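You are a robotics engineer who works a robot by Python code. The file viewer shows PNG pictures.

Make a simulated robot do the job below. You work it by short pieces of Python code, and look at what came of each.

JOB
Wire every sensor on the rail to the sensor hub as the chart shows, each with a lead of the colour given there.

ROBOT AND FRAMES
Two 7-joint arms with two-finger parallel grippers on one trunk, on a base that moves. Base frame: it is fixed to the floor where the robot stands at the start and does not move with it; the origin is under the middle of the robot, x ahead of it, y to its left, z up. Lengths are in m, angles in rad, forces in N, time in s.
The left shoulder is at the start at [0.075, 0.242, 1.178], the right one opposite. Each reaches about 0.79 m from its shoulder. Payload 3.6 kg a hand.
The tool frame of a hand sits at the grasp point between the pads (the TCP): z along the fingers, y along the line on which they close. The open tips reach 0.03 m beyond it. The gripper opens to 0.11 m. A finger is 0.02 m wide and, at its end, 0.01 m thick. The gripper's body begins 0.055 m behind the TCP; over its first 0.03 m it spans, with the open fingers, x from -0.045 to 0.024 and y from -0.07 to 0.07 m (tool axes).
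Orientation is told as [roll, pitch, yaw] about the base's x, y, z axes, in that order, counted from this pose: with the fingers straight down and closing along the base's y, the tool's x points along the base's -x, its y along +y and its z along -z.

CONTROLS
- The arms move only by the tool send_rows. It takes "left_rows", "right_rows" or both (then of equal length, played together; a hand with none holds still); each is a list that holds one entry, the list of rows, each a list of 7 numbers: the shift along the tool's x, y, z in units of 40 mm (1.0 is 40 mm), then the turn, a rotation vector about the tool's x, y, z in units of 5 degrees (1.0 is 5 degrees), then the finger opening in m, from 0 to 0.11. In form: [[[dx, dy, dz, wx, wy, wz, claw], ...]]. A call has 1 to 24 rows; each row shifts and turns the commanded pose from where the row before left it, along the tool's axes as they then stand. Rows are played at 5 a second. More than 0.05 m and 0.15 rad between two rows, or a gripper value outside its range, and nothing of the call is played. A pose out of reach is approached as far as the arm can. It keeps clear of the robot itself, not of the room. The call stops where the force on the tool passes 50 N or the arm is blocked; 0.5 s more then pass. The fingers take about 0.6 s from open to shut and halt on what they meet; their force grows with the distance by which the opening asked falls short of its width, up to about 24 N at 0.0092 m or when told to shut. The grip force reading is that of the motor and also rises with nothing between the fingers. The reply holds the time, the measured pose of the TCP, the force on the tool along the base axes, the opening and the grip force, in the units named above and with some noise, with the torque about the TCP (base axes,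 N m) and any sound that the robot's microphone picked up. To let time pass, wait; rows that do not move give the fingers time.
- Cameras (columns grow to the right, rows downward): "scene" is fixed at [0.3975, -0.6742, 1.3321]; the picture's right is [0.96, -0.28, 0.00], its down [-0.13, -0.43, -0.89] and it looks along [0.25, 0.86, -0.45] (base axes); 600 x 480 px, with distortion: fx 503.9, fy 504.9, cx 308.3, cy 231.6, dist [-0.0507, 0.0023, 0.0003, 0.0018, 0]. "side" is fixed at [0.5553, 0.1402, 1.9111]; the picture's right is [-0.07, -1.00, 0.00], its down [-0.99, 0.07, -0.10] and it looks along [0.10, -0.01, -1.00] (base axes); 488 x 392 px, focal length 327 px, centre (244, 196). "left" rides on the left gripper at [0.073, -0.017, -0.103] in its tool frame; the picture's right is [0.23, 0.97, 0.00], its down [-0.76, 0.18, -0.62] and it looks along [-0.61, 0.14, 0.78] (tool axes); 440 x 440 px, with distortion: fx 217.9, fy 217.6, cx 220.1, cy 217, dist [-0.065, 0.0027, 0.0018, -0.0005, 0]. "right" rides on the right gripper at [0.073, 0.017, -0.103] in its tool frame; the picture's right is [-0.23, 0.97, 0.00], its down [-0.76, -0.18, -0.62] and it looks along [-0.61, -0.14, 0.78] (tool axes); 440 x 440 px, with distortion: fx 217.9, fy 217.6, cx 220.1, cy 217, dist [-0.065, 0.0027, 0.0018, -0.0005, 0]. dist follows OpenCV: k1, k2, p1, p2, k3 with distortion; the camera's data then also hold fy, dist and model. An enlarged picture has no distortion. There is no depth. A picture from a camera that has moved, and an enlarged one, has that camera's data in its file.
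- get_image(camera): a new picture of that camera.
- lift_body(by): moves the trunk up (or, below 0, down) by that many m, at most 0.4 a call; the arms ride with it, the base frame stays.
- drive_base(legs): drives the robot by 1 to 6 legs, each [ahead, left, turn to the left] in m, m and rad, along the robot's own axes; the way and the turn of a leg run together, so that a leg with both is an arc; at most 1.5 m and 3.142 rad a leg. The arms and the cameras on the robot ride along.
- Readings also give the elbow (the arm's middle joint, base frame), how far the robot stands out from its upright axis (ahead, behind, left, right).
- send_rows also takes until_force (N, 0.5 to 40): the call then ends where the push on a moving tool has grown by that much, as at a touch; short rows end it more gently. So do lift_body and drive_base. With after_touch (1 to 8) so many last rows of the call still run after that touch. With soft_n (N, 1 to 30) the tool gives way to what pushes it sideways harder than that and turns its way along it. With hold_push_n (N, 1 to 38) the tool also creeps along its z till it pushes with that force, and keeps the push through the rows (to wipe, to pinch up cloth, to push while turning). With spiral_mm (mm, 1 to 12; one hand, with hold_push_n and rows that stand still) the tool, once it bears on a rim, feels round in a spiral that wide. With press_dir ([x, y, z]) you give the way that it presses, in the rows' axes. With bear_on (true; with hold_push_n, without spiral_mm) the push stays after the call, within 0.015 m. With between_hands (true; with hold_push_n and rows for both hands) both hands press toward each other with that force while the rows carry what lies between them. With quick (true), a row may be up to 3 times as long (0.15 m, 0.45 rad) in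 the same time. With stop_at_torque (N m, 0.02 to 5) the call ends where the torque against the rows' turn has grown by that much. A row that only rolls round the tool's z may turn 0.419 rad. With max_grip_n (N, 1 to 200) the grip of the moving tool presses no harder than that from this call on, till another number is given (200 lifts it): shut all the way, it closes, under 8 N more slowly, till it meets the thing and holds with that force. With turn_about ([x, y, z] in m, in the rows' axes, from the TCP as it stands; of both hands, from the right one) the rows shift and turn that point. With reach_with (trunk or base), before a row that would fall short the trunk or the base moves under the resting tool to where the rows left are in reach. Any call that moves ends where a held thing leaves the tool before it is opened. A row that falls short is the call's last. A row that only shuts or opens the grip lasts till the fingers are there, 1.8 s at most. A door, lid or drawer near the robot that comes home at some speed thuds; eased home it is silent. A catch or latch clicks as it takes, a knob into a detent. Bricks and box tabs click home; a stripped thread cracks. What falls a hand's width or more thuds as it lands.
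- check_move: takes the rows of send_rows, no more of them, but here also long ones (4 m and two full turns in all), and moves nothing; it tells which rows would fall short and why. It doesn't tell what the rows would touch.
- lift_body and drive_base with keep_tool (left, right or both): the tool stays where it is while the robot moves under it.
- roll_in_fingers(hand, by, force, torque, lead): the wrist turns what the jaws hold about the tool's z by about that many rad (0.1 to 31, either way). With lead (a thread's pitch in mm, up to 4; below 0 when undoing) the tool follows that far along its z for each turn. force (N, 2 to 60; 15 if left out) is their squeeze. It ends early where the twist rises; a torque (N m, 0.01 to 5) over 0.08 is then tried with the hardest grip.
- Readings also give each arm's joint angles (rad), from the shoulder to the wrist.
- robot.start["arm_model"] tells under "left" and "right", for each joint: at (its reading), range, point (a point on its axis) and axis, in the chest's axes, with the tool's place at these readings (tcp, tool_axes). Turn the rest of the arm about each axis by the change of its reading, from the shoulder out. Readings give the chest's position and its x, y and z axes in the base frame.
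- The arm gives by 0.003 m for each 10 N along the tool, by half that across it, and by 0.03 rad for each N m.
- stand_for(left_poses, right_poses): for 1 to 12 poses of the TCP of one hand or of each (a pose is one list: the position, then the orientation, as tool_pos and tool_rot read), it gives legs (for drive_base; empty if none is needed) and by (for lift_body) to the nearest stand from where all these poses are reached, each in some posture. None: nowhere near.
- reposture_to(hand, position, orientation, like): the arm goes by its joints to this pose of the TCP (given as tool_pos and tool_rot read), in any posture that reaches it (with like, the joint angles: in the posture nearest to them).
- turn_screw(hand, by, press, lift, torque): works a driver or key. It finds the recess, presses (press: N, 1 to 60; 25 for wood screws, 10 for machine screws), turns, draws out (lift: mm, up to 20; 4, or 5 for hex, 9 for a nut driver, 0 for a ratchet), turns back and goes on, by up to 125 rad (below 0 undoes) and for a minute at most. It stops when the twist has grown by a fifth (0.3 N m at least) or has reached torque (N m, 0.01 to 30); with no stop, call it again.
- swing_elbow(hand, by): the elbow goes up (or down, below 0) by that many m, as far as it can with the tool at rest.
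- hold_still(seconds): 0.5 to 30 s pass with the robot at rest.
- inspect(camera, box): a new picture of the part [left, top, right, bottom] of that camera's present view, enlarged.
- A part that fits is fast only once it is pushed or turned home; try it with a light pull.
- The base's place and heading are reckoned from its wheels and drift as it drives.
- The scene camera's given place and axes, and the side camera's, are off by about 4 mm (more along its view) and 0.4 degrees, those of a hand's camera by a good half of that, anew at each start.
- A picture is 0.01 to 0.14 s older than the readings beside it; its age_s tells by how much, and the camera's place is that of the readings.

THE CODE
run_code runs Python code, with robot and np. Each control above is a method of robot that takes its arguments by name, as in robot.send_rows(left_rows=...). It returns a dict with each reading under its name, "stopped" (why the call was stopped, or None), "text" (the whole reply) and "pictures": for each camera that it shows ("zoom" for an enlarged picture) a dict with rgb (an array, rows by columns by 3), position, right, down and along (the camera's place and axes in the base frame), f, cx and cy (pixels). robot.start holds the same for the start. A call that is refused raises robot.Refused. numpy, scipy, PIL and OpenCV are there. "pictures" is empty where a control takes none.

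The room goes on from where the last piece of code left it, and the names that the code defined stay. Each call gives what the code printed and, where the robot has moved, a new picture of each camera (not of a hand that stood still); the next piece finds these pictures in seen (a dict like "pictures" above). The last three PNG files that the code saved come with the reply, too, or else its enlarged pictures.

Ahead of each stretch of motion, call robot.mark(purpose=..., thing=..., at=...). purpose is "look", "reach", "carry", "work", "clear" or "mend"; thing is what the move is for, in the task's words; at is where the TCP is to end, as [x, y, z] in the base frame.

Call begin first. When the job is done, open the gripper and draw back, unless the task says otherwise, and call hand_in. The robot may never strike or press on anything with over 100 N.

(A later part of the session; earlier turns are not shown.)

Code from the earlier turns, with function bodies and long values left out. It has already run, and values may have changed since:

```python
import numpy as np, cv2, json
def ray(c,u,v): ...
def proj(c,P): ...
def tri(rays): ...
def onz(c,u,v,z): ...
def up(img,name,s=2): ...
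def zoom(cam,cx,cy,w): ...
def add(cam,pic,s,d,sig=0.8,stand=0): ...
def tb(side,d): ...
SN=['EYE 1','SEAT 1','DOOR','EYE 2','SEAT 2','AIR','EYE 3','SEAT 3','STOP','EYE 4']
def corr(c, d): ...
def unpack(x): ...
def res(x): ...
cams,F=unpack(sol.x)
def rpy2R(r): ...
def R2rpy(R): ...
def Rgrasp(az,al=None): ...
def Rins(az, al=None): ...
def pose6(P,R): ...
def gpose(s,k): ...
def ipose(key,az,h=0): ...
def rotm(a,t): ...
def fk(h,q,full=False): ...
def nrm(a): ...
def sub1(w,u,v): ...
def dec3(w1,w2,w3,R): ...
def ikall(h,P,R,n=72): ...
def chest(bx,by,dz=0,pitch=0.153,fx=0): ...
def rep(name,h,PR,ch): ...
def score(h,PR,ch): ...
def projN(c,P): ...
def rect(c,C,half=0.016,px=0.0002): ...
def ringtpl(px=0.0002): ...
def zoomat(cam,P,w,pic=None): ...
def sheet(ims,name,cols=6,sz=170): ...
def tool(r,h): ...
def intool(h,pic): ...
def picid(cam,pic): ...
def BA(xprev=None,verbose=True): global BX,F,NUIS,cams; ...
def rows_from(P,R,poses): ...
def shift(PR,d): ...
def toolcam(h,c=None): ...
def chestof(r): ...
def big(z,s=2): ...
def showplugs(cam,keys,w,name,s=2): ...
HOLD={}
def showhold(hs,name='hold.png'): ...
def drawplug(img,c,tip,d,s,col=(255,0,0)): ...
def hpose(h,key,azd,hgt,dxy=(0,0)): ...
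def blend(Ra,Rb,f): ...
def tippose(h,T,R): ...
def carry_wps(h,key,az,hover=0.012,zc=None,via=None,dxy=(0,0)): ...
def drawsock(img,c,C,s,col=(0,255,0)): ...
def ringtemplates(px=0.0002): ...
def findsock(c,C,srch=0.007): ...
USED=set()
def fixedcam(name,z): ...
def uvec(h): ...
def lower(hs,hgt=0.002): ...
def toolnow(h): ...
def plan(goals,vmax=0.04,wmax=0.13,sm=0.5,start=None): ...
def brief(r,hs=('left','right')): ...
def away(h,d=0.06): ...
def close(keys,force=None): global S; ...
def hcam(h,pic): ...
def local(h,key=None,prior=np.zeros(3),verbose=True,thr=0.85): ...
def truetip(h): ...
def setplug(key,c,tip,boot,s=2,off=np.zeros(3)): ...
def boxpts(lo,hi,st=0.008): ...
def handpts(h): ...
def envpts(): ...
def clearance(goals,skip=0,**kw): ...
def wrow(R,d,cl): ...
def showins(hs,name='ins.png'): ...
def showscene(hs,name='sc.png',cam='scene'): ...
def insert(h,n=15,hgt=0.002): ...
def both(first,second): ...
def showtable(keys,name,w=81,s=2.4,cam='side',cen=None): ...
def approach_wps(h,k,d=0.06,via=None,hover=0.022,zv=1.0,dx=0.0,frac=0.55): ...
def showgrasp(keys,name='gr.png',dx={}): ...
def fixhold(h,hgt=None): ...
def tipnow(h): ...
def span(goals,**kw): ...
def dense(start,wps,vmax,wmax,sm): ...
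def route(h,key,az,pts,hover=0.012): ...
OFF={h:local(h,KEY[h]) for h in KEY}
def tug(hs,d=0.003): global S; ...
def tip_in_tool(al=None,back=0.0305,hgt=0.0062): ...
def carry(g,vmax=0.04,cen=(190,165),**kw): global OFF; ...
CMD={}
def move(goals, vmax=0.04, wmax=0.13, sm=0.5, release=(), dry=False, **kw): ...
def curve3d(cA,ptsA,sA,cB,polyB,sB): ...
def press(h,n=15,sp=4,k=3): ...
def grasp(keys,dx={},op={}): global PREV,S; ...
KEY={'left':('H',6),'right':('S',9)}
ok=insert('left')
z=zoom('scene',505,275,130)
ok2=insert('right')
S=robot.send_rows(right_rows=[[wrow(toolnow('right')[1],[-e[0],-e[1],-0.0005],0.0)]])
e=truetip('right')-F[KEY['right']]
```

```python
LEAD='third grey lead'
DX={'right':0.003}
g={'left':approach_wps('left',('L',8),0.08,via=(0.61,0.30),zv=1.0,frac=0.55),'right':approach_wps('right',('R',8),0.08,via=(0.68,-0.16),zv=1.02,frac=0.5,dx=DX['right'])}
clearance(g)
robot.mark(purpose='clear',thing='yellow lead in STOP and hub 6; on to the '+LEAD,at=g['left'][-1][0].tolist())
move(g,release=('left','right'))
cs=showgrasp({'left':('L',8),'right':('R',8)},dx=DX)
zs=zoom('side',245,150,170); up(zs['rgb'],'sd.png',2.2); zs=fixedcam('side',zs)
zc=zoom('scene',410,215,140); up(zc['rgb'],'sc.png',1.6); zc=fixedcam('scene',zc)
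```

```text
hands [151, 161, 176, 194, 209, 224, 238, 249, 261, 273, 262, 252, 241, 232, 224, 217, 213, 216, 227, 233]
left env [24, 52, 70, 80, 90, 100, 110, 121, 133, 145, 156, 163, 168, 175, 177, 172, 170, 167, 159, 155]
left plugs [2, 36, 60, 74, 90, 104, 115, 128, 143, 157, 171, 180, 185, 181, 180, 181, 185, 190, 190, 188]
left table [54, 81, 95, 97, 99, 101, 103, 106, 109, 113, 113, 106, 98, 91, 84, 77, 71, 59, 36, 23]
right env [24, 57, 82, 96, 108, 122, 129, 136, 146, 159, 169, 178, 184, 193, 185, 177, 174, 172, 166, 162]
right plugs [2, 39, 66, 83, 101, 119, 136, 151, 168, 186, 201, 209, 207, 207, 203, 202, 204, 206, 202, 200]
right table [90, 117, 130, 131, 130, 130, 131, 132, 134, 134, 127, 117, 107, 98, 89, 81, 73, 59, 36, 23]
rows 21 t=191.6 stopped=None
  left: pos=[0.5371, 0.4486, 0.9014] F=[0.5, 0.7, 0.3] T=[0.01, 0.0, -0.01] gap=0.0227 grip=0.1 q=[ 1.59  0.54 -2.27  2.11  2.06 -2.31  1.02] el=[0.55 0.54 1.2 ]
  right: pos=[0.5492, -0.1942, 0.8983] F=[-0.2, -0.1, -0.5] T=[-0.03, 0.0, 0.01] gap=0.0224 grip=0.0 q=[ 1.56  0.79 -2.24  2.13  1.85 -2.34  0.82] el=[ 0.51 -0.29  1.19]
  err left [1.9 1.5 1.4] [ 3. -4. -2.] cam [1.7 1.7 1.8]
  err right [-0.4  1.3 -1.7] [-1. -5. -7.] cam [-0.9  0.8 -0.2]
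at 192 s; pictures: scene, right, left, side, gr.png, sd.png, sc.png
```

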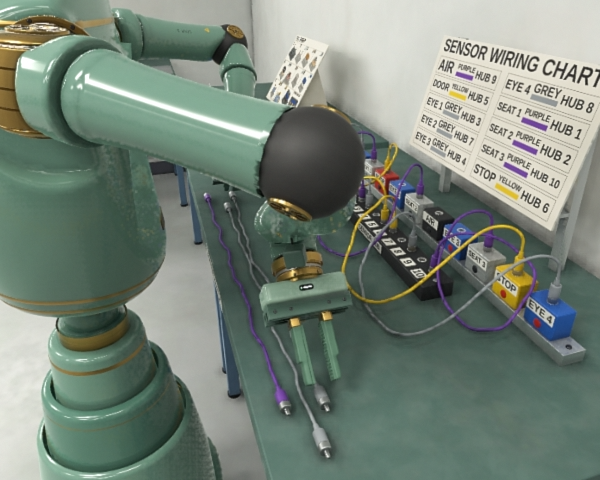

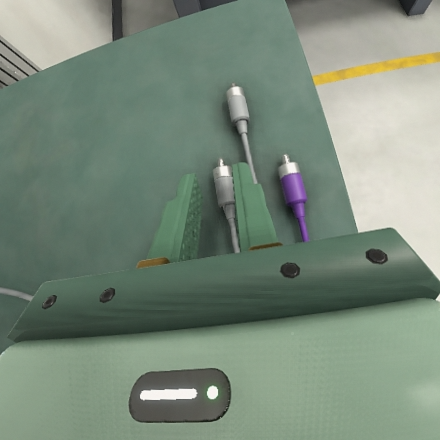

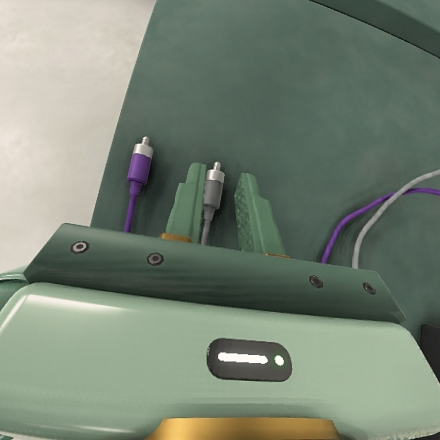

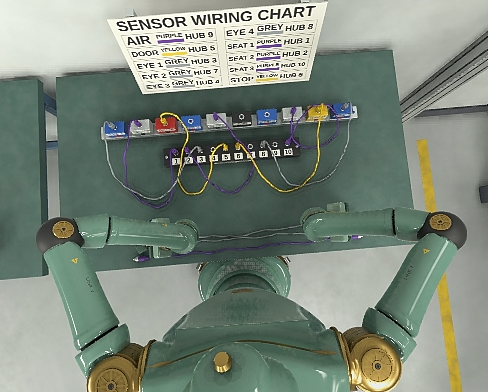

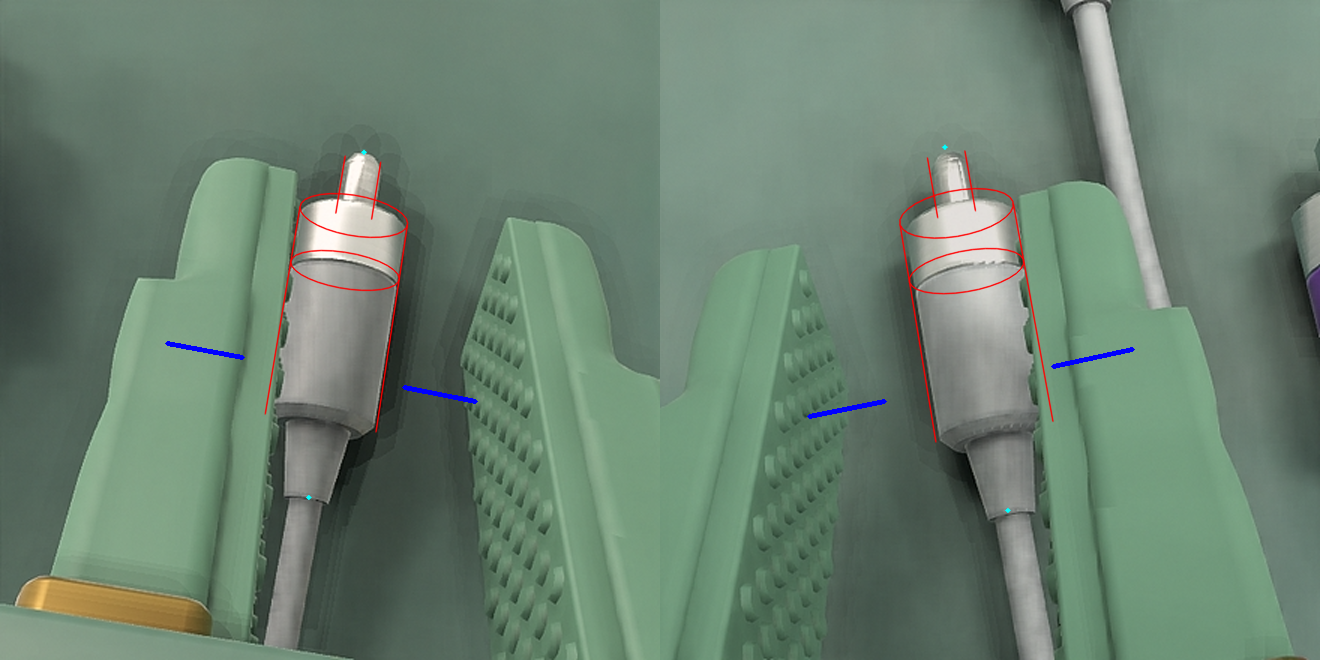

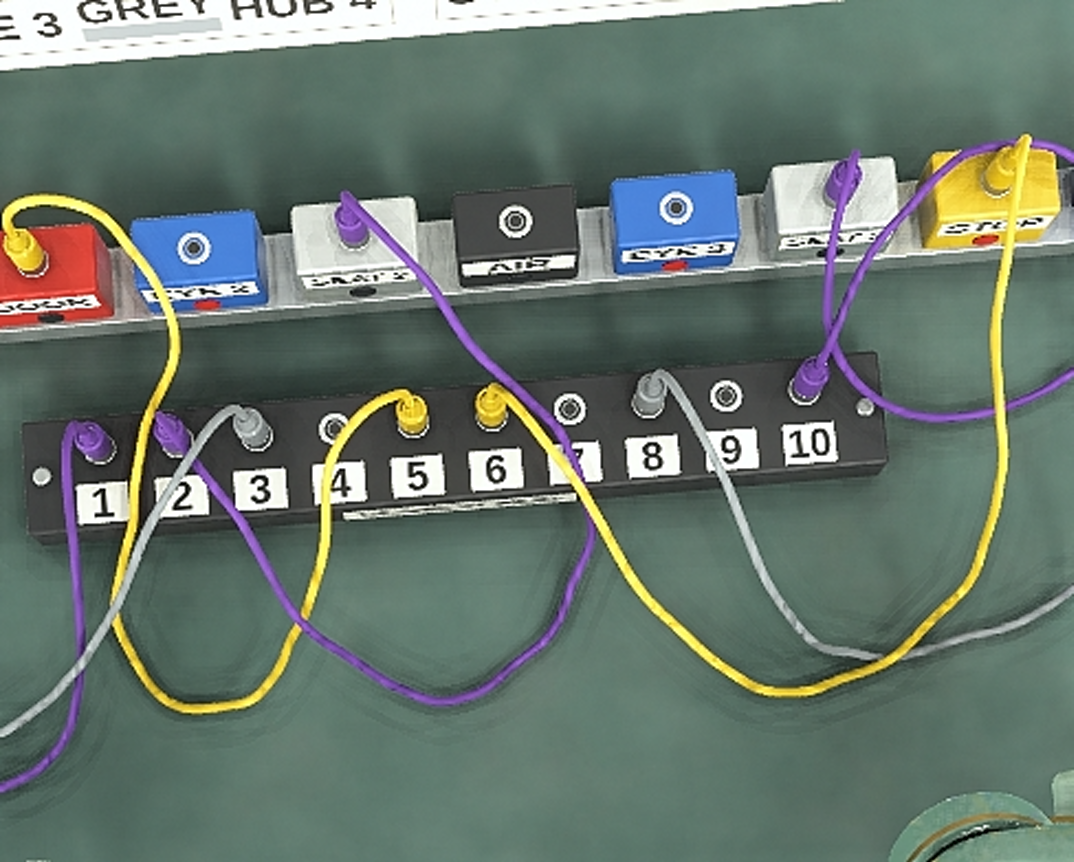

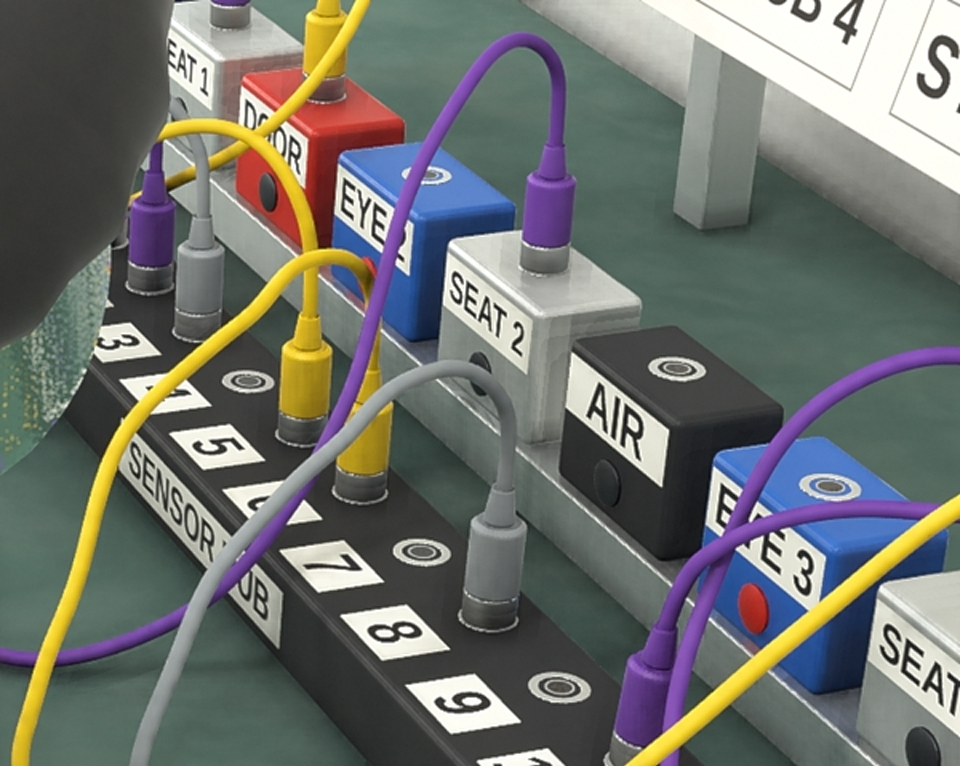

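```python
print('purple'); curve3d(zs,[(440,300),(480,360),(520,392),(560,425),(580,480),(591,540)],2.2,zc,[(500,45),(450,110),(405,200),(380,290),(360,370),(330,440),(290,510),(240,575),(170,625),(60,660)],1.6)
print('y6'); curve3d(zs,[(520,410),(560,460),(600,530),(650,595)],2.2,zc,[(375,300),(340,257),(290,275),(230,330),(160,390),(110,460),(80,560),(40,670)],1.6)
print('y5'); curve3d(zs,[(380,400),(345,430),(328,480)],2.2,zc,[(310,230),(280,165),(220,130),(165,130)],1.6)
print('door'); curve3d(zs,[(130,245),(165,300),(176,355),(150,420)],2.2,zc,[(362,0),(340,50),(290,110),(240,150),(170,183),(130,200)],1.6)
print('g8'); curve3d(zs,[(690,405),(715,460),(740,520)],2.2,zc,[(508,430),(490,378),(440,370),(380,400),(310,470),(230,555),(180,650)],1.6)
for k in [('H',4),('H',7),('H',9),('S',4),('S',6),('S',7)]: print(k,F[k])
ok=grasp({'left':('L',8),'right':('R',8)},dx={'right':0.002})
```

```text
purple
[0.837 0.165 0.988] 0.5
[0.815 0.149 0.96 ] 0.3
[0.802 0.131 0.948] 0.3
[0.788 0.113 0.933] 0.3
[0.768 0.104 0.901] 0.3
[0.741 0.099 0.878] 0.4
y6
[0.79  0.132 0.961] 0.2
[0.765 0.115 0.963] 0.4
[0.732 0.098 0.951] 0.5
[0.702 0.076 0.937] 0.4
y5
[0.798 0.197 0.964] 0.1
[0.784 0.213 0.97 ] 0.2
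[0.762 0.223 0.967] 25.1
door
[0.878 0.309 0.971] 3.7
[0.857 0.297 0.95 ] 0.5
[0.836 0.296 0.931] 0.4
[0.81  0.314 0.91 ] 0.2
g8
[0.787 0.052 0.962] 0.4
[0.76  0.042 0.961] 0.6
[0.734 0.031 0.946] 0.4
('H', 4) [0.807  0.2258 0.8799]
('H', 7) [0.8092 0.1058 0.8799]
('H', 9) [0.8107 0.0258 0.8799]
('S', 4) [0.8939 0.2874 0.9158]
('S', 6) [0.8969 0.1274 0.9158]
('S', 7) [0.8984 0.0474 0.9158]
rows 3 t=192.5 stopped=None
  left: pos=[0.5356, 0.4476, 0.8778] F=[0.6, 1.2, 1.5] T=[0.02, 0.05, -0.03] gap=0.023 grip=0.1 q=[ 1.52  0.52 -2.26  2.05  1.99 -2.29  1.  ] el=[0.55 0.54 1.18]
  right: pos=[0.5489, -0.1976, 0.8788] F=[0.1, -0.2, -0.3] T=[0.0, 0.04, -0.02] gap=0.0224 grip=0.1 q=[ 1.49  0.78 -2.23  2.08  1.78 -2.3   0.78] el=[ 0.51 -0.29  1.18]
  err left [ 0.5 -1.5  0.4] [ 3. -4. -2.] cam [ 1.8 -1.4  1.1]
  err right [ 0.2 -0.1  0.8] [-2. -5.  3.] cam [0.5 0.2 2.2]
t=193.0 stopped=None
  left: pos=[0.5349, 0.4483, 0.8787] F=[-1.1, 0.0, 1.5] T=[0.04, 0.01, 0.0] gap=0.0128 grip=23.9 q=[ 1.52  0.53 -2.26  2.05  1.99 -2.28  0.99] el=[0.55 0.54 1.18]
  right: pos=[0.5492, -0.1976, 0.8783] F=[-0.5, 0.2, 0.1] T=[-0.01, -0.01, -0.02] gap=0.0129 grip=24.0 q=[ 1.49  0.78 -2.23  2.08  1.78 -2.3   0.78] el=[ 0.51 -0.29  1.18]
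left tip in tool [ 0.0161 -0.0003  0.049 ] dir [ 0.6712 -0.0032  0.7413]
right tip in tool [0.0148 0.0026 0.0483] dir [0.6675 0.0028 0.7446]
left hgt 6.0 axial shift -0.8 edge -20.5
right hgt 5.6 axial shift -0.9 edge -18.1
at 193 s; pictures: scene, right, left, side, hold.png
```

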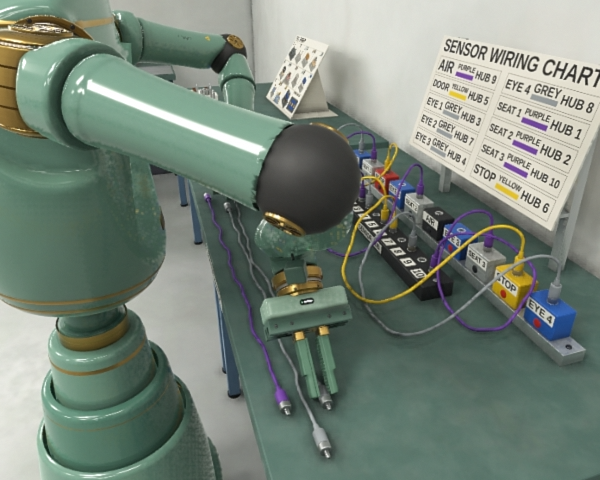

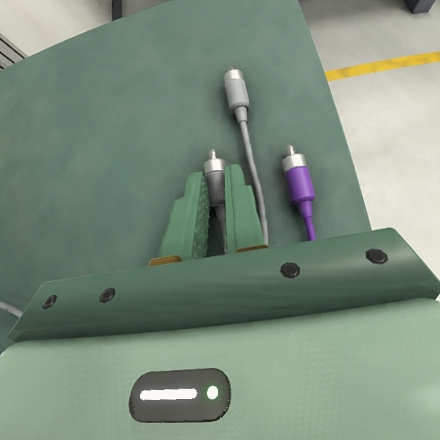

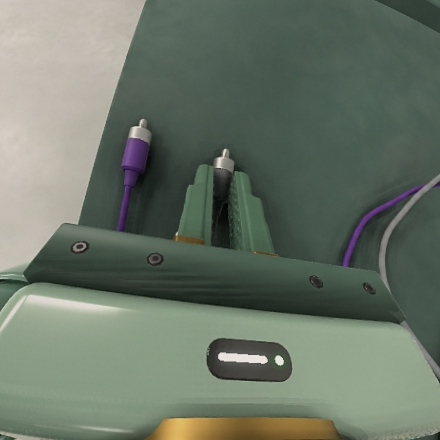

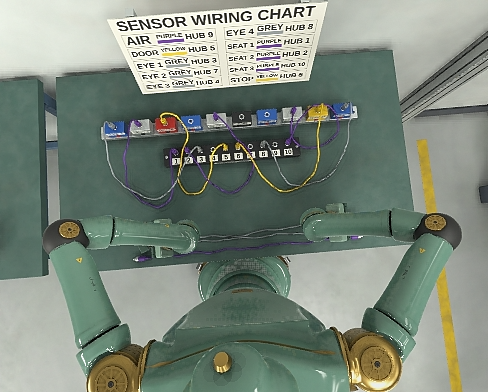

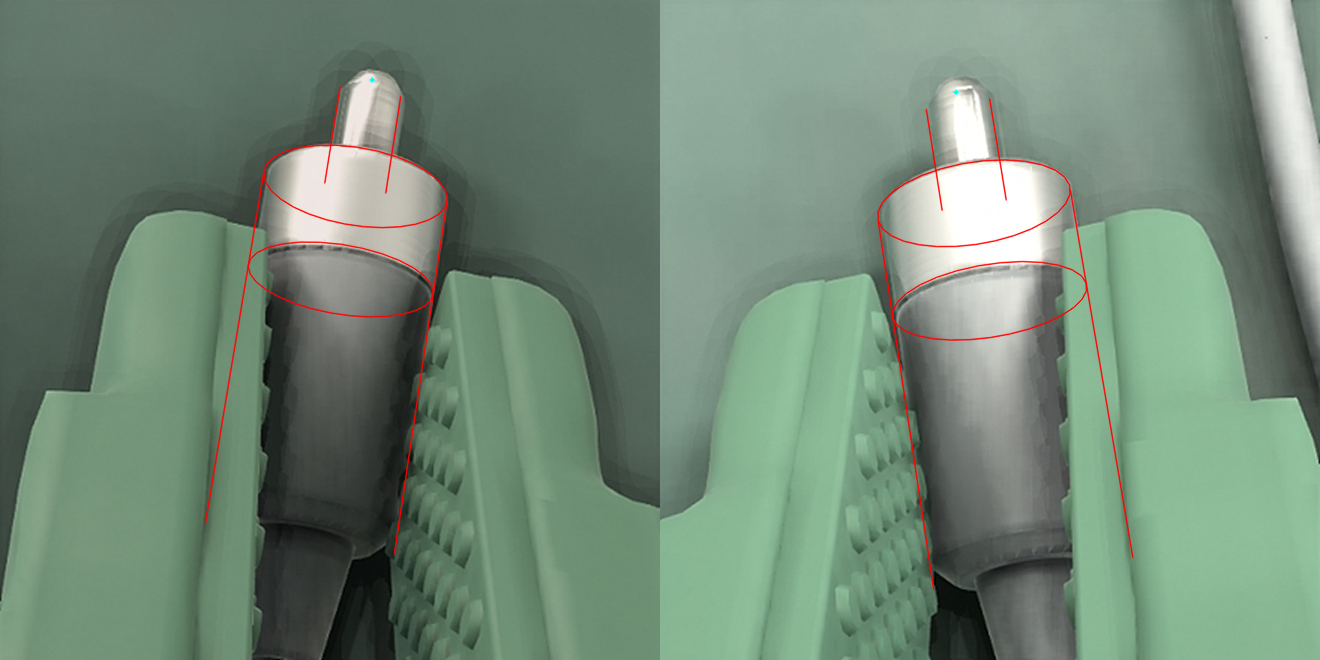

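```python
LEAD='grey lead for EYE 2'
HOLD['right'][0][1]=0.0002
AZ={'left':-8,'right':8}; KEY={'left':('S',4),'right':('H',7)}
TL,TR=tipnow('left'),tipnow('right'); SL,SR=F[KEY['left']],F[KEY['right']]
g={'left':route('left',KEY['left'],AZ['left'],[(TL+[0.003,-0.012,0.035],0.03),([0.565,0.43,0.905],0.4),([0.62,0.35,0.905],0.85),([0.67,0.31,0.92],1,3)])[:-1],
   'right':route('right',KEY['right'],AZ['right'],[(TR+[0.003,0.015,0.035],0.03),([0.575,-0.15,0.905],0.35),([0.625,0.0,0.925],0.8),([0.70,0.085,0.972],1),([0.78,0.10,0.975],1),(SR+[0.002,-0.003,0.065],1),(SR+[0,0,0.03],1,1.2)])}
clearance(g,vmax=0.038); span(g,vmax=0.038)
robot.mark(purpose='carry',thing=LEAD+' to hub 7',at=g['right'][-1][0].tolist())
move(g,vmax=0.038)
OFF['right']=local('right',KEY['right'])
showins(['right']); showscene(['right'])
z=zoom('side',230,170,170); up(z['rgb'],'sd.png',2)
```

```text
hands [229, 223, 226, 232, 240, 248, 254, 259, 263, 266, 255, 237, 219, 200, 182, 161, 145, 146, 147, 136, 117, 105, 102]
left env [152, 156, 157, 160, 163, 167, 172, 177, 176, 171, 166, 162, 157, 153, 149, 145, 142, 137, 131, 123, 116, 111, 109]
left plugs [186, 185, 183, 182, 182, 183, 186, 189, 193, 196, 199, 196, 190, 185, 179, 174, 169, 163, 154, 144, 134, 127, 124]
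left table [15, 33, 39, 42, 46, 49, 52, 56, 60, 62, 64, 65, 65, 66, 66, 67, 69, 71, 74, 78, 83, 86, 88]
right env [159, 162, 163, 165, 170, 176, 176, 166, 157, 151, 147, 144, 142, 137, 131, 129, 123, 113, 106, 85, 58, 37, 28]
right plugs [197, 198, 198, 198, 198, 199, 201, 202, 200, 190, 181, 174, 168, 159, 148, 133, 119, 97, 74, 47, 21, 12, 13]
right table [18, 37, 42, 46, 51, 56, 60, 65, 70, 74, 77, 81, 86, 95, 109, 125, 137, 140, 136, 115, 87, 67, 58]
span0 0.639 [0.627, 0.605, 0.584, 0.564, 0.545, 0.526, 0.505, 0.482, 0.459, 0.436, 0.413, 0.39, 0.368, 0.345, 0.321, 0.299, 0.285, 0.282, 0.281, 0.275, 0.262, 0.252, 0.249]
rows 23 t=198.2 stopped=None
  left: pos=[0.6502, 0.3127, 0.9655] F=[-0.7, -0.3, -0.8] T=[0.03, -0.02, -0.01] gap=0.0128 grip=23.7 q=[ 1.3   0.84 -1.71  2.33  0.86 -1.64  2.02] el=[0.49 0.61 1.15]
  right: pos=[0.7878, 0.102, 0.9371] F=[0.9, -0.3, 0.3] T=[0.0, 0.02, -0.02] gap=0.0129 grip=24.0 q=[ 1.34  0.41 -1.66  1.66  0.9  -1.36  1.77] el=[ 0.56 -0.18  1.14]
  err left [ 0.9 -0.2 -0.8] [3. 1. 4.] cam [ 1.7  1.3 -0.1]
  err right [-0.4 -0.6  0.2] [7. 5. 5.] cam [-1.6  1.   0.3]
right [(('H', 4), 0.95), (('H', 9), 0.97)] 
   off [-0.1  1.  -1.4  0.4  0.   0.1] +- [0.2 0.2 0.1] res 0.1 true tip-socket [-0.9  1.1 10.7]
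at 198 s; pictures: scene, right, left, side, ins.png, sc.png, sd.png
```

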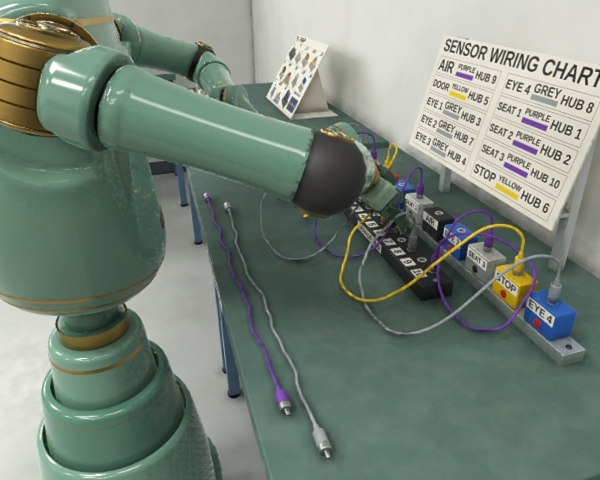

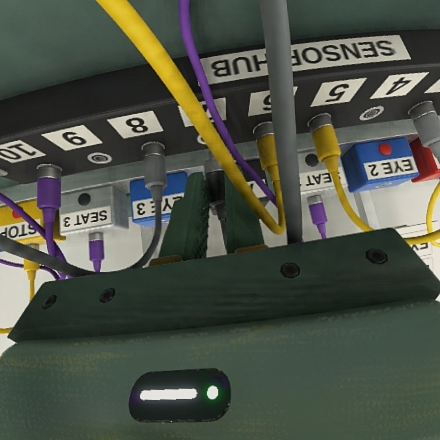

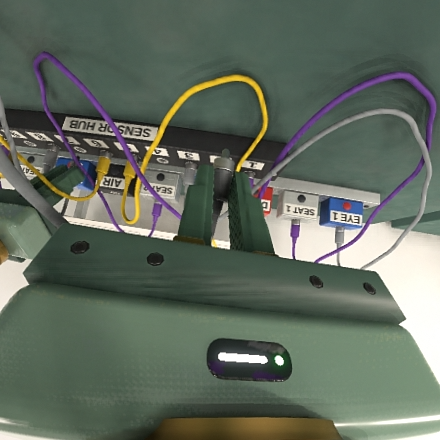

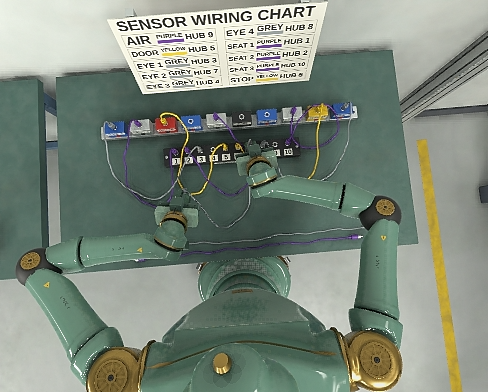

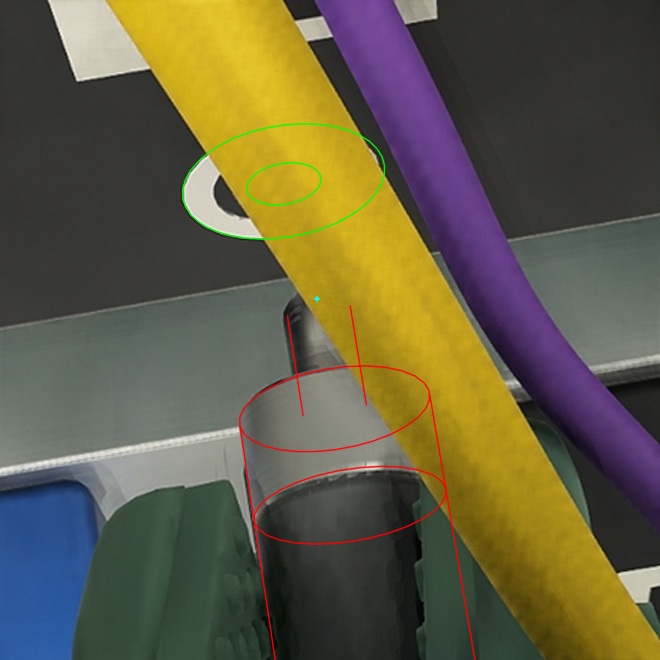

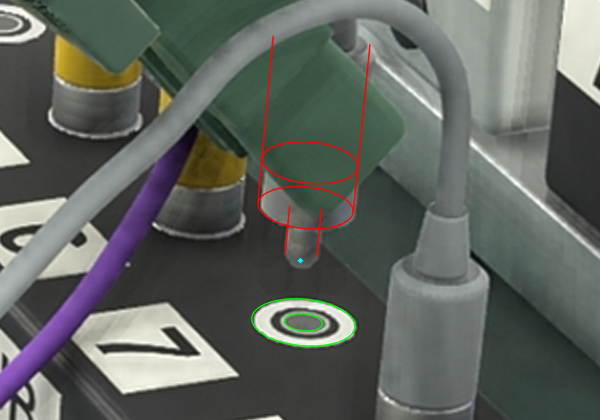

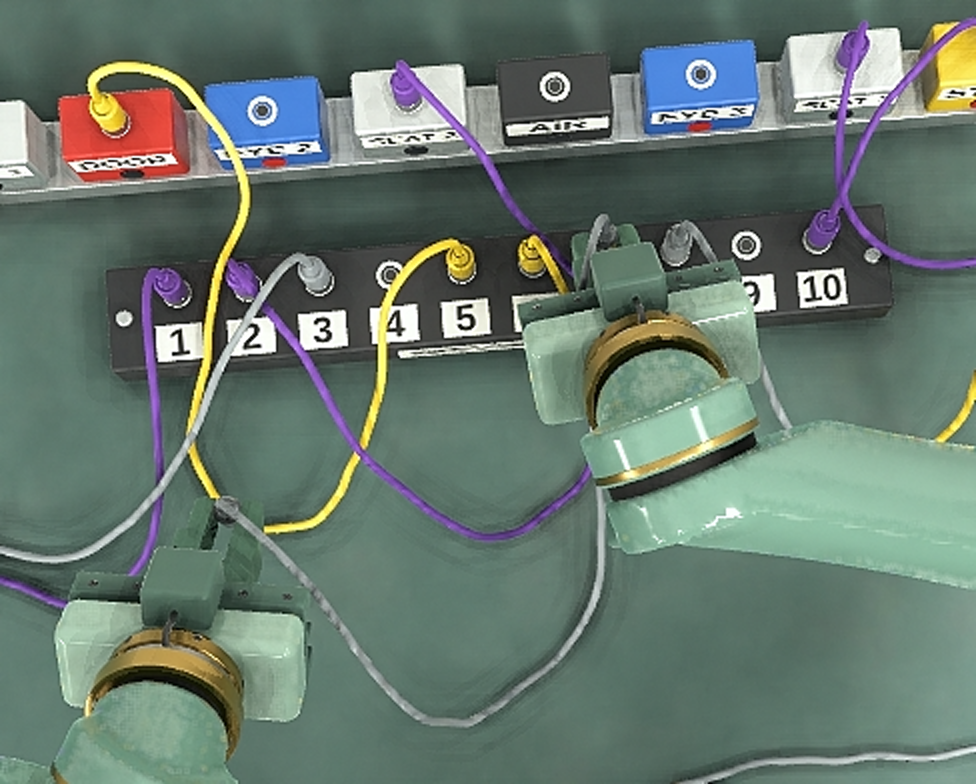

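```python
def insert(h,n=15,hgt=0.0025):
    global S
    nm=(SN[KEY[h][1]-1] if KEY[h][0]=='S' else f'hub {KEY[h][1]}')
    robot.mark(purpose='work',thing=f'press the plug into {nm}',at=hpose(h,KEY[h],AZ[h],-0.0095)[0].tolist())
    move({h:[(*shift(hpose(h,KEY[h],AZ[h],hgt),-OFF[h]),0.0)]},vmax=0.008,check=False)
    OFF[h]=local(h,KEY[h],OFF[h],thr=0.82); e=truetip(h)-F[KEY[h]]
    if S['stopped'] or np.linalg.norm(S[h+'_wrist_force'])>6: print('NOT PRESSED'); return False
    if np.linalg.norm(e[:2])>0.0017:
        if np.linalg.norm(e[:2])>0.004: print('NOT PRESSED'); return False
        S=robot.send_rows(**{h+'_rows':[[wrow(toolnow(h)[1],[-0.9*e[0],-0.9*e[1],0],0.0)]]}); OFF[h]=local(h,KEY[h],OFF[h],thr=0.82)
    press(h,n)
    ok='heard: snap' in S['text']
    if ok: USED.add(KEY[h])
    return ok
ok=insert('right'); print(ok)
if ok:
    g={'left':route('left',KEY['left'],AZ['left'],[([0.715,0.275,0.978],1),([0.80,0.262,0.985],1),([0.872,0.268,0.965],1),(SL+[-0.003,-0.005,0.026],1)])}
    clearance(g,vmax=0.033)
    robot.mark(purpose='carry',thing=LEAD+' to EYE 2',at=g['left'][-1][0].tolist())
    move(g,vmax=0.033)
    OFF['left']=local('left',KEY['left'])
    showins(['left','right']); showscene(['left'])
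    z=zoom('side',230,160,170); up(z['rgb'],'sd.png',2)
```

```text
rows 2 t=198.9 stopped=None
  right: pos=[0.7883, 0.1023, 0.9296] F=[-0.3, 0.8, 0.6] T=[0.01, 0.04, -0.02] gap=0.0129 grip=24.2 q=[ 1.32  0.4  -1.66  1.64  0.88 -1.36  1.78] el=[ 0.56 -0.17  1.14]
  err right [0.  0.6 0.8] [-4. -3. -4.] cam [0.  2.6 1.4]
right [(('H', 4), 0.95), (('H', 9), 0.96)] 
   off [ 0.1  0.5 -1.1 -0.  -0.  -0.3] +- [0.2 0.2 0.1] res 0.0 true tip-socket [0.3 0.3 3.8]
t=202.2 stopped=stopped in row 3 (right hand): it sank and bears again, or is held from two sides; the commanded pose is now the measured one
  right: pos=[0.7868, 0.1025, 0.9163] F=[-0.2, -1.8, 1.8] T=[0.01, 0.03, 0.02] gap=0.0129 grip=24.6 q=[ 1.29  0.39 -1.66  1.63  0.8  -1.35  1.8 ] el=[ 0.55 -0.17  1.13]
  the right tool went since the first touch: [-0.001, -0.0001, -0.006]
  heard: snap
   right tip-socket [ 0.4  0.1 -8.7]
True
hands [99, 93, 82, 73, 56, 47, 54, 67, 73, 74, 74]
left env [110, 116, 122, 120, 120, 112, 89, 70, 51, 36, 30]
left plugs [119, 114, 112, 100, 87, 80, 74, 58, 49, 50, 45]
left table [99, 122, 141, 148, 150, 150, 143, 134, 117, 102, 95]
rows 11 t=204.7 stopped=None
  left: pos=[0.8754, 0.2893, 0.9737] F=[-0.1, 1.4, -0.4] T=[0.0, 0.01, -0.04] gap=0.0128 grip=24.0 q=[ 1.4   0.47 -1.54  1.4   1.03 -1.13  1.34] el=[0.56 0.52 1.16]
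  err left [ 2.2 -1.  -0.4] [3. 1. 4.] cam [ 2.1 -0.5 -0.3]
left [(('S', 4), 0.96), (('S', 6), 0.93)] 
   off [-0.4 -0.  -0.1 -0.8  0.   0. ] +- [0.4 0.1 0.2] res 0.1 true tip-socket [ 1.7 -0.7 11.4]
at 205 s; pictures: scene, right, left, side, ins.png, sc.png, sd.png
```

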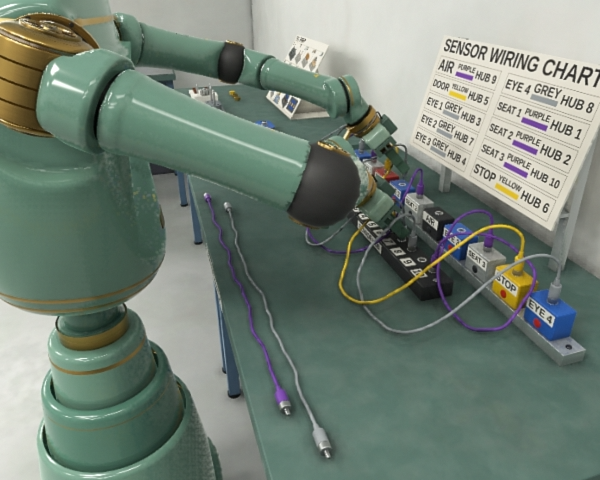

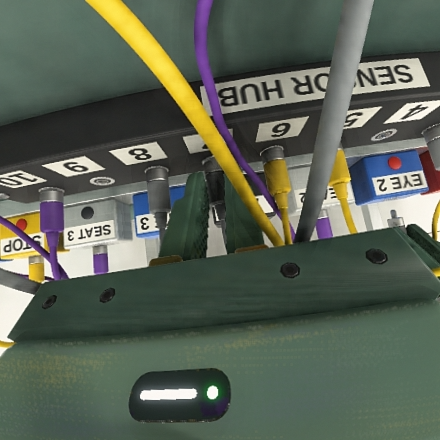

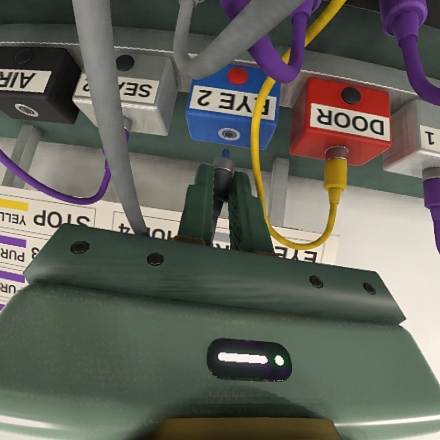

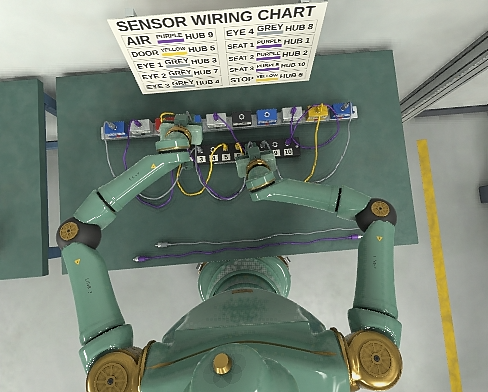

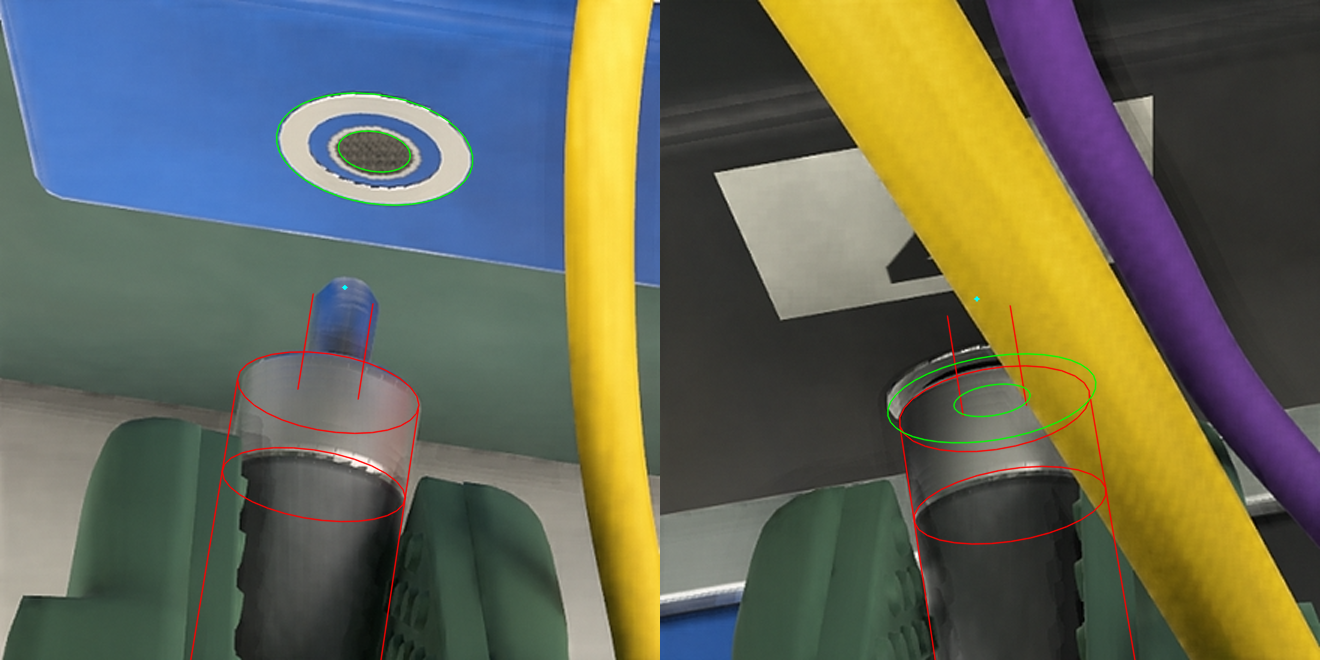

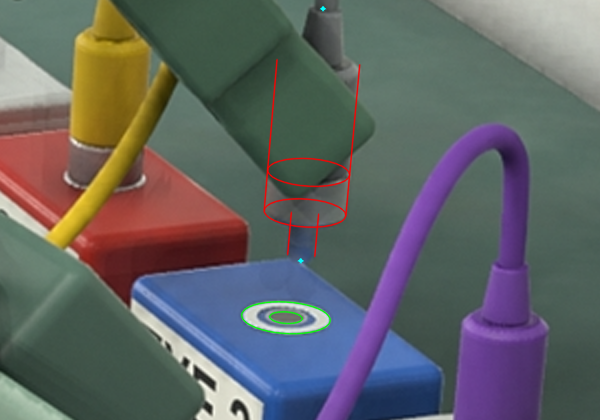

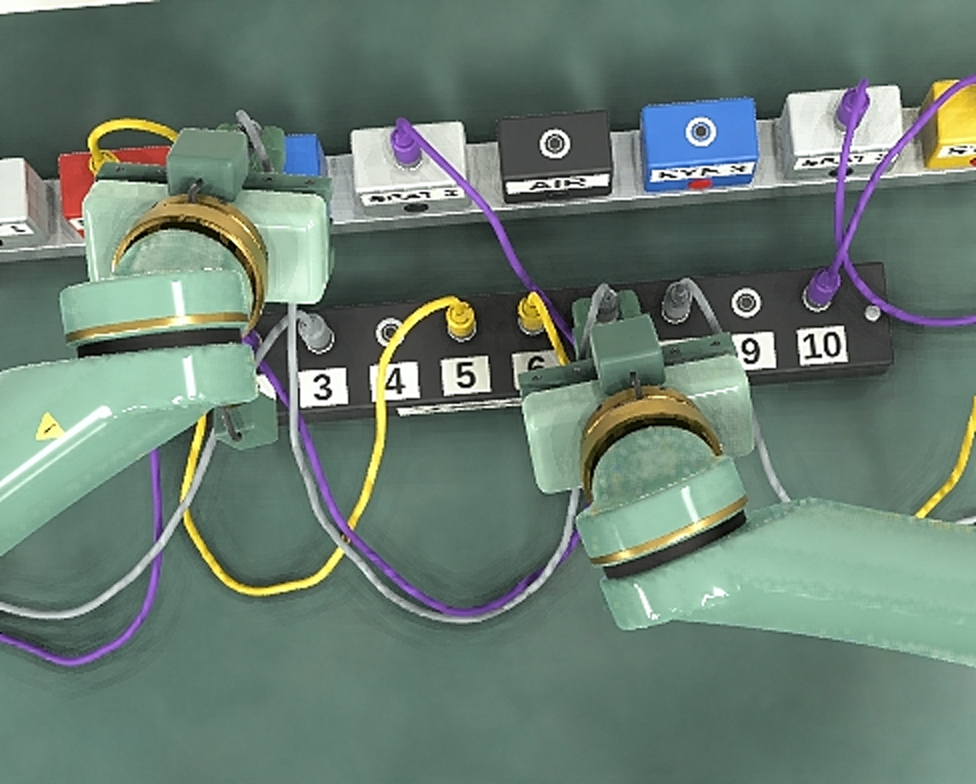

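```python
import inspect as _i
print(S['text'])
z=zoomat('scene',F[('H',7)]+[0,0,0.005],100); up(z['rgb'],'a.png',2)
z=zoom('right',214,155,74); up(z['rgb'],'b.png',2)
z=zoom('right',214,140,200); up(z['rgb'],'c.png',2)
```

```text
clock: 204.7
left_tool_pos: [0.8754, 0.2893, 0.9737]
left_tool_rot: [0.004, -0.734, -0.138]
left_wrist_force: [-0.1, 1.4, -0.4]
left_wrist_torque: [0.0, 0.01, -0.04]
left_finger_gap: 0.0128
left_grasp_force: 24.0
left_joint angles: [1.395, 0.473, -1.545, 1.396, 1.031, -1.134, 1.344]
left_elbow: [0.5586, 0.5179, 1.1605]
right_tool_pos: [0.7868, 0.1025, 0.9163]
right_tool_rot: [-0.009, -0.762, 0.131]
right_wrist_force: [-1.4, -1.2, 1.5]
right_wrist_torque: [-0.01, 0.1, -0.01]
right_finger_gap: 0.0129
right_grasp_force: 24.0
right_joint angles: [1.285, 0.393, -1.665, 1.628, 0.799, -1.353, 1.803]
right_elbow: [0.5536, -0.1745, 1.1262]
left joints allow a turn about the tool's z of: [4.887, -2.618]
trunk travel left (down, up): [-0.357, 0.406]
robot x, y, heading: [0.2232, 0.1587, -0.001]
stands out: [0.683, 0.304, 0.424, 0.397]
chest position: [0.2578, 0.1605, 1.2439]
chest axes: [[0.9948, 0.0017, -0.1015], [-0.0017, 1.0, 0.0], [0.1015, 0.0002, 0.9948]]
at 205 s; pictures: a.png, b.png, c.png
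```

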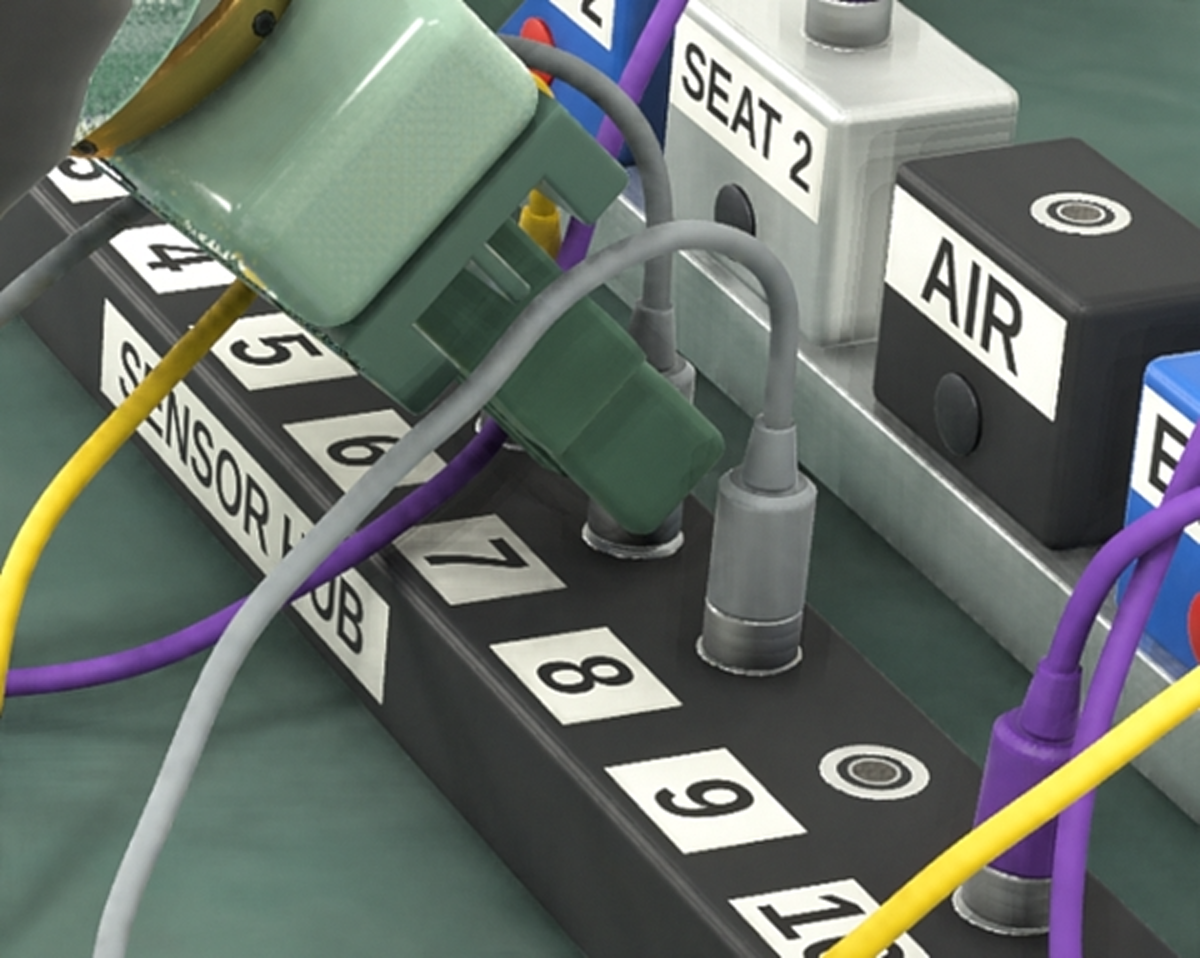

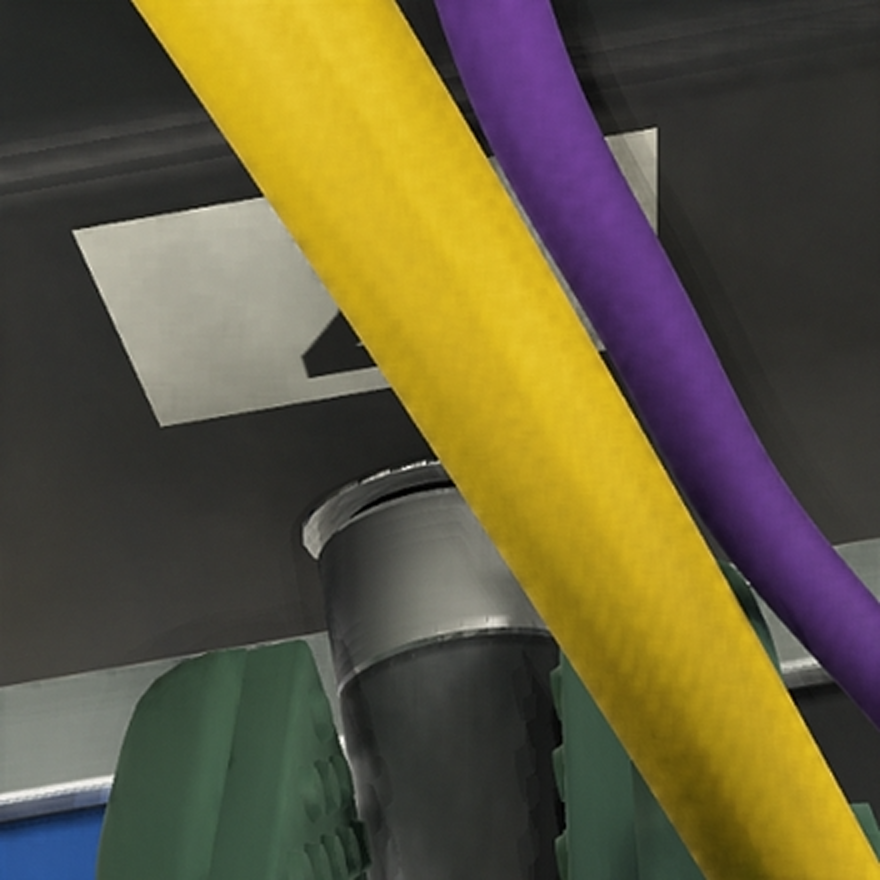

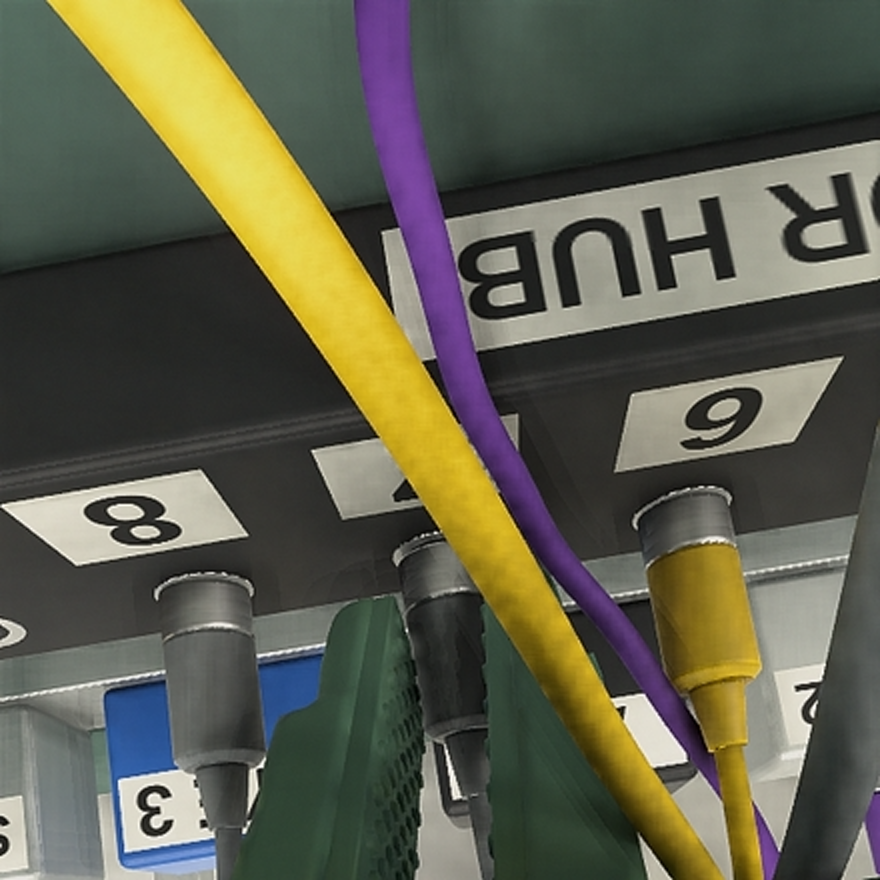

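```python
robot.mark(purpose='work',thing='press the plug fully home in hub 7',at=(np.array(S['right_tool_pos'])-[0,0,0.001]).tolist())
CMD.pop('right',None)
S=robot.send_rows(right_rows=[[[0,0,0,0,0,0,0.0]]*5],hold_push_n=16,press_dir=[float(v) for v in HOLD['right'][1]]); brief(S,('right',))
print(((truetip('right')-F[KEY['right']])*1000).round(1))
print(S['text'][:600])
z=zoom('right',214,155,74); up(z['rgb'],'b.png',2)
OFF['left']=local('left',KEY['left'],OFF['left'])
ok=insert('left'); print(ok)
z=zoom('left',224,155,74); up(z['rgb'],'c.png',2)
```

```text
t=205.9 stopped=None
  right: pos=[0.7862, 0.1026, 0.9157] F=[-4.5, -2.9, 16.1] T=[-0.03, -0.2, -0.02] gap=0.0129 grip=23.8 q=[ 1.28  0.39 -1.66  1.62  0.77 -1.34  1.81] el=[ 0.56 -0.17  1.12]
[ 0.3  0.4 -9.2]
clock: 205.9
left_tool_pos: [0.8735, 0.2881, 0.9737]
left_tool_rot: [0.004, -0.734, -0.138]
left_wrist_force: [0.1, 0.0, -0.1]
left_mean force: [0.2, 0.01, -0.32]
left_wrist_torque: [0.0, -0.02, -0.02]
left_finger_gap: 0.0128
left_grasp_force: 24.2
left_joint angles: [1.395, 0.473, -1.546, 1.396, 1.03, -1.134, 1.346]
left_elbow: [0.5586, 0.5179, 1.1605]
right_tool_pos: [0.7862, 0.1026, 0.9157]
right_tool_rot: [-0.008, -0.775, 0.131]
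right_wrist_force: [-4.5, -2.9, 16.1]
right_mean force: [-3.32, -1.46, 11.99]
right_wrist_torque: [-0.03, -0.2, -0.02]
right_finger_gap: 0.0129
right_grasp_force: 
left [(('S', 4), 0.95), (('S', 6), 0.93)] 
   off [-0.2  0.9  0.3 -0.9 -0.   0.5] +- [0.4 0.1 0.2] res 0.1 true tip-socket [ 0.1 -0.9 12.1]
rows 2 t=207.3 stopped=None
  left: pos=[0.8757, 0.2895, 0.9649] F=[-0.2, 0.6, -0.9] T=[0.01, -0.01, -0.03] gap=0.0128 grip=23.8 q=[ 1.38  0.47 -1.55  1.38  1.01 -1.1   1.32] el=[0.56 0.52 1.16]
  err left [2.3 0.1 0.5] [ 3.  1. -6.] cam [1.8 1.7 1.8]
left [(('S', 4), 0.9), (('S', 6), 0.93)] 
   off [-0.9  0.3 -0.8 -0.9 -0.   0.3] +- [0.4 0.1 0.2] res 0.1 true tip-socket [ 1.4 -0.1  2.2]
t=210.8 stopped=stopped in row 3 (left hand): it sank and bears again, or is held from two sides; the commanded pose is now the measured one
  left: pos=[0.8736, 0.2895, 0.9524] F=[-5.2, 0.4, 1.2] T=[-0.01, 0.16, 0.0] gap=0.0128 grip=24.2 q=[ 1.33  0.48 -1.54  1.39  0.9  -1.06  1.37] el=[0.55 0.52 1.15]
  the left tool went since the first touch: [-0.0017, 0.0005, -0.0075]
  heard: snap
   left tip-socket [ 1.5 -1.  -9.5]
True
at 211 s; pictures: scene, left, side, b.png, c.png
```

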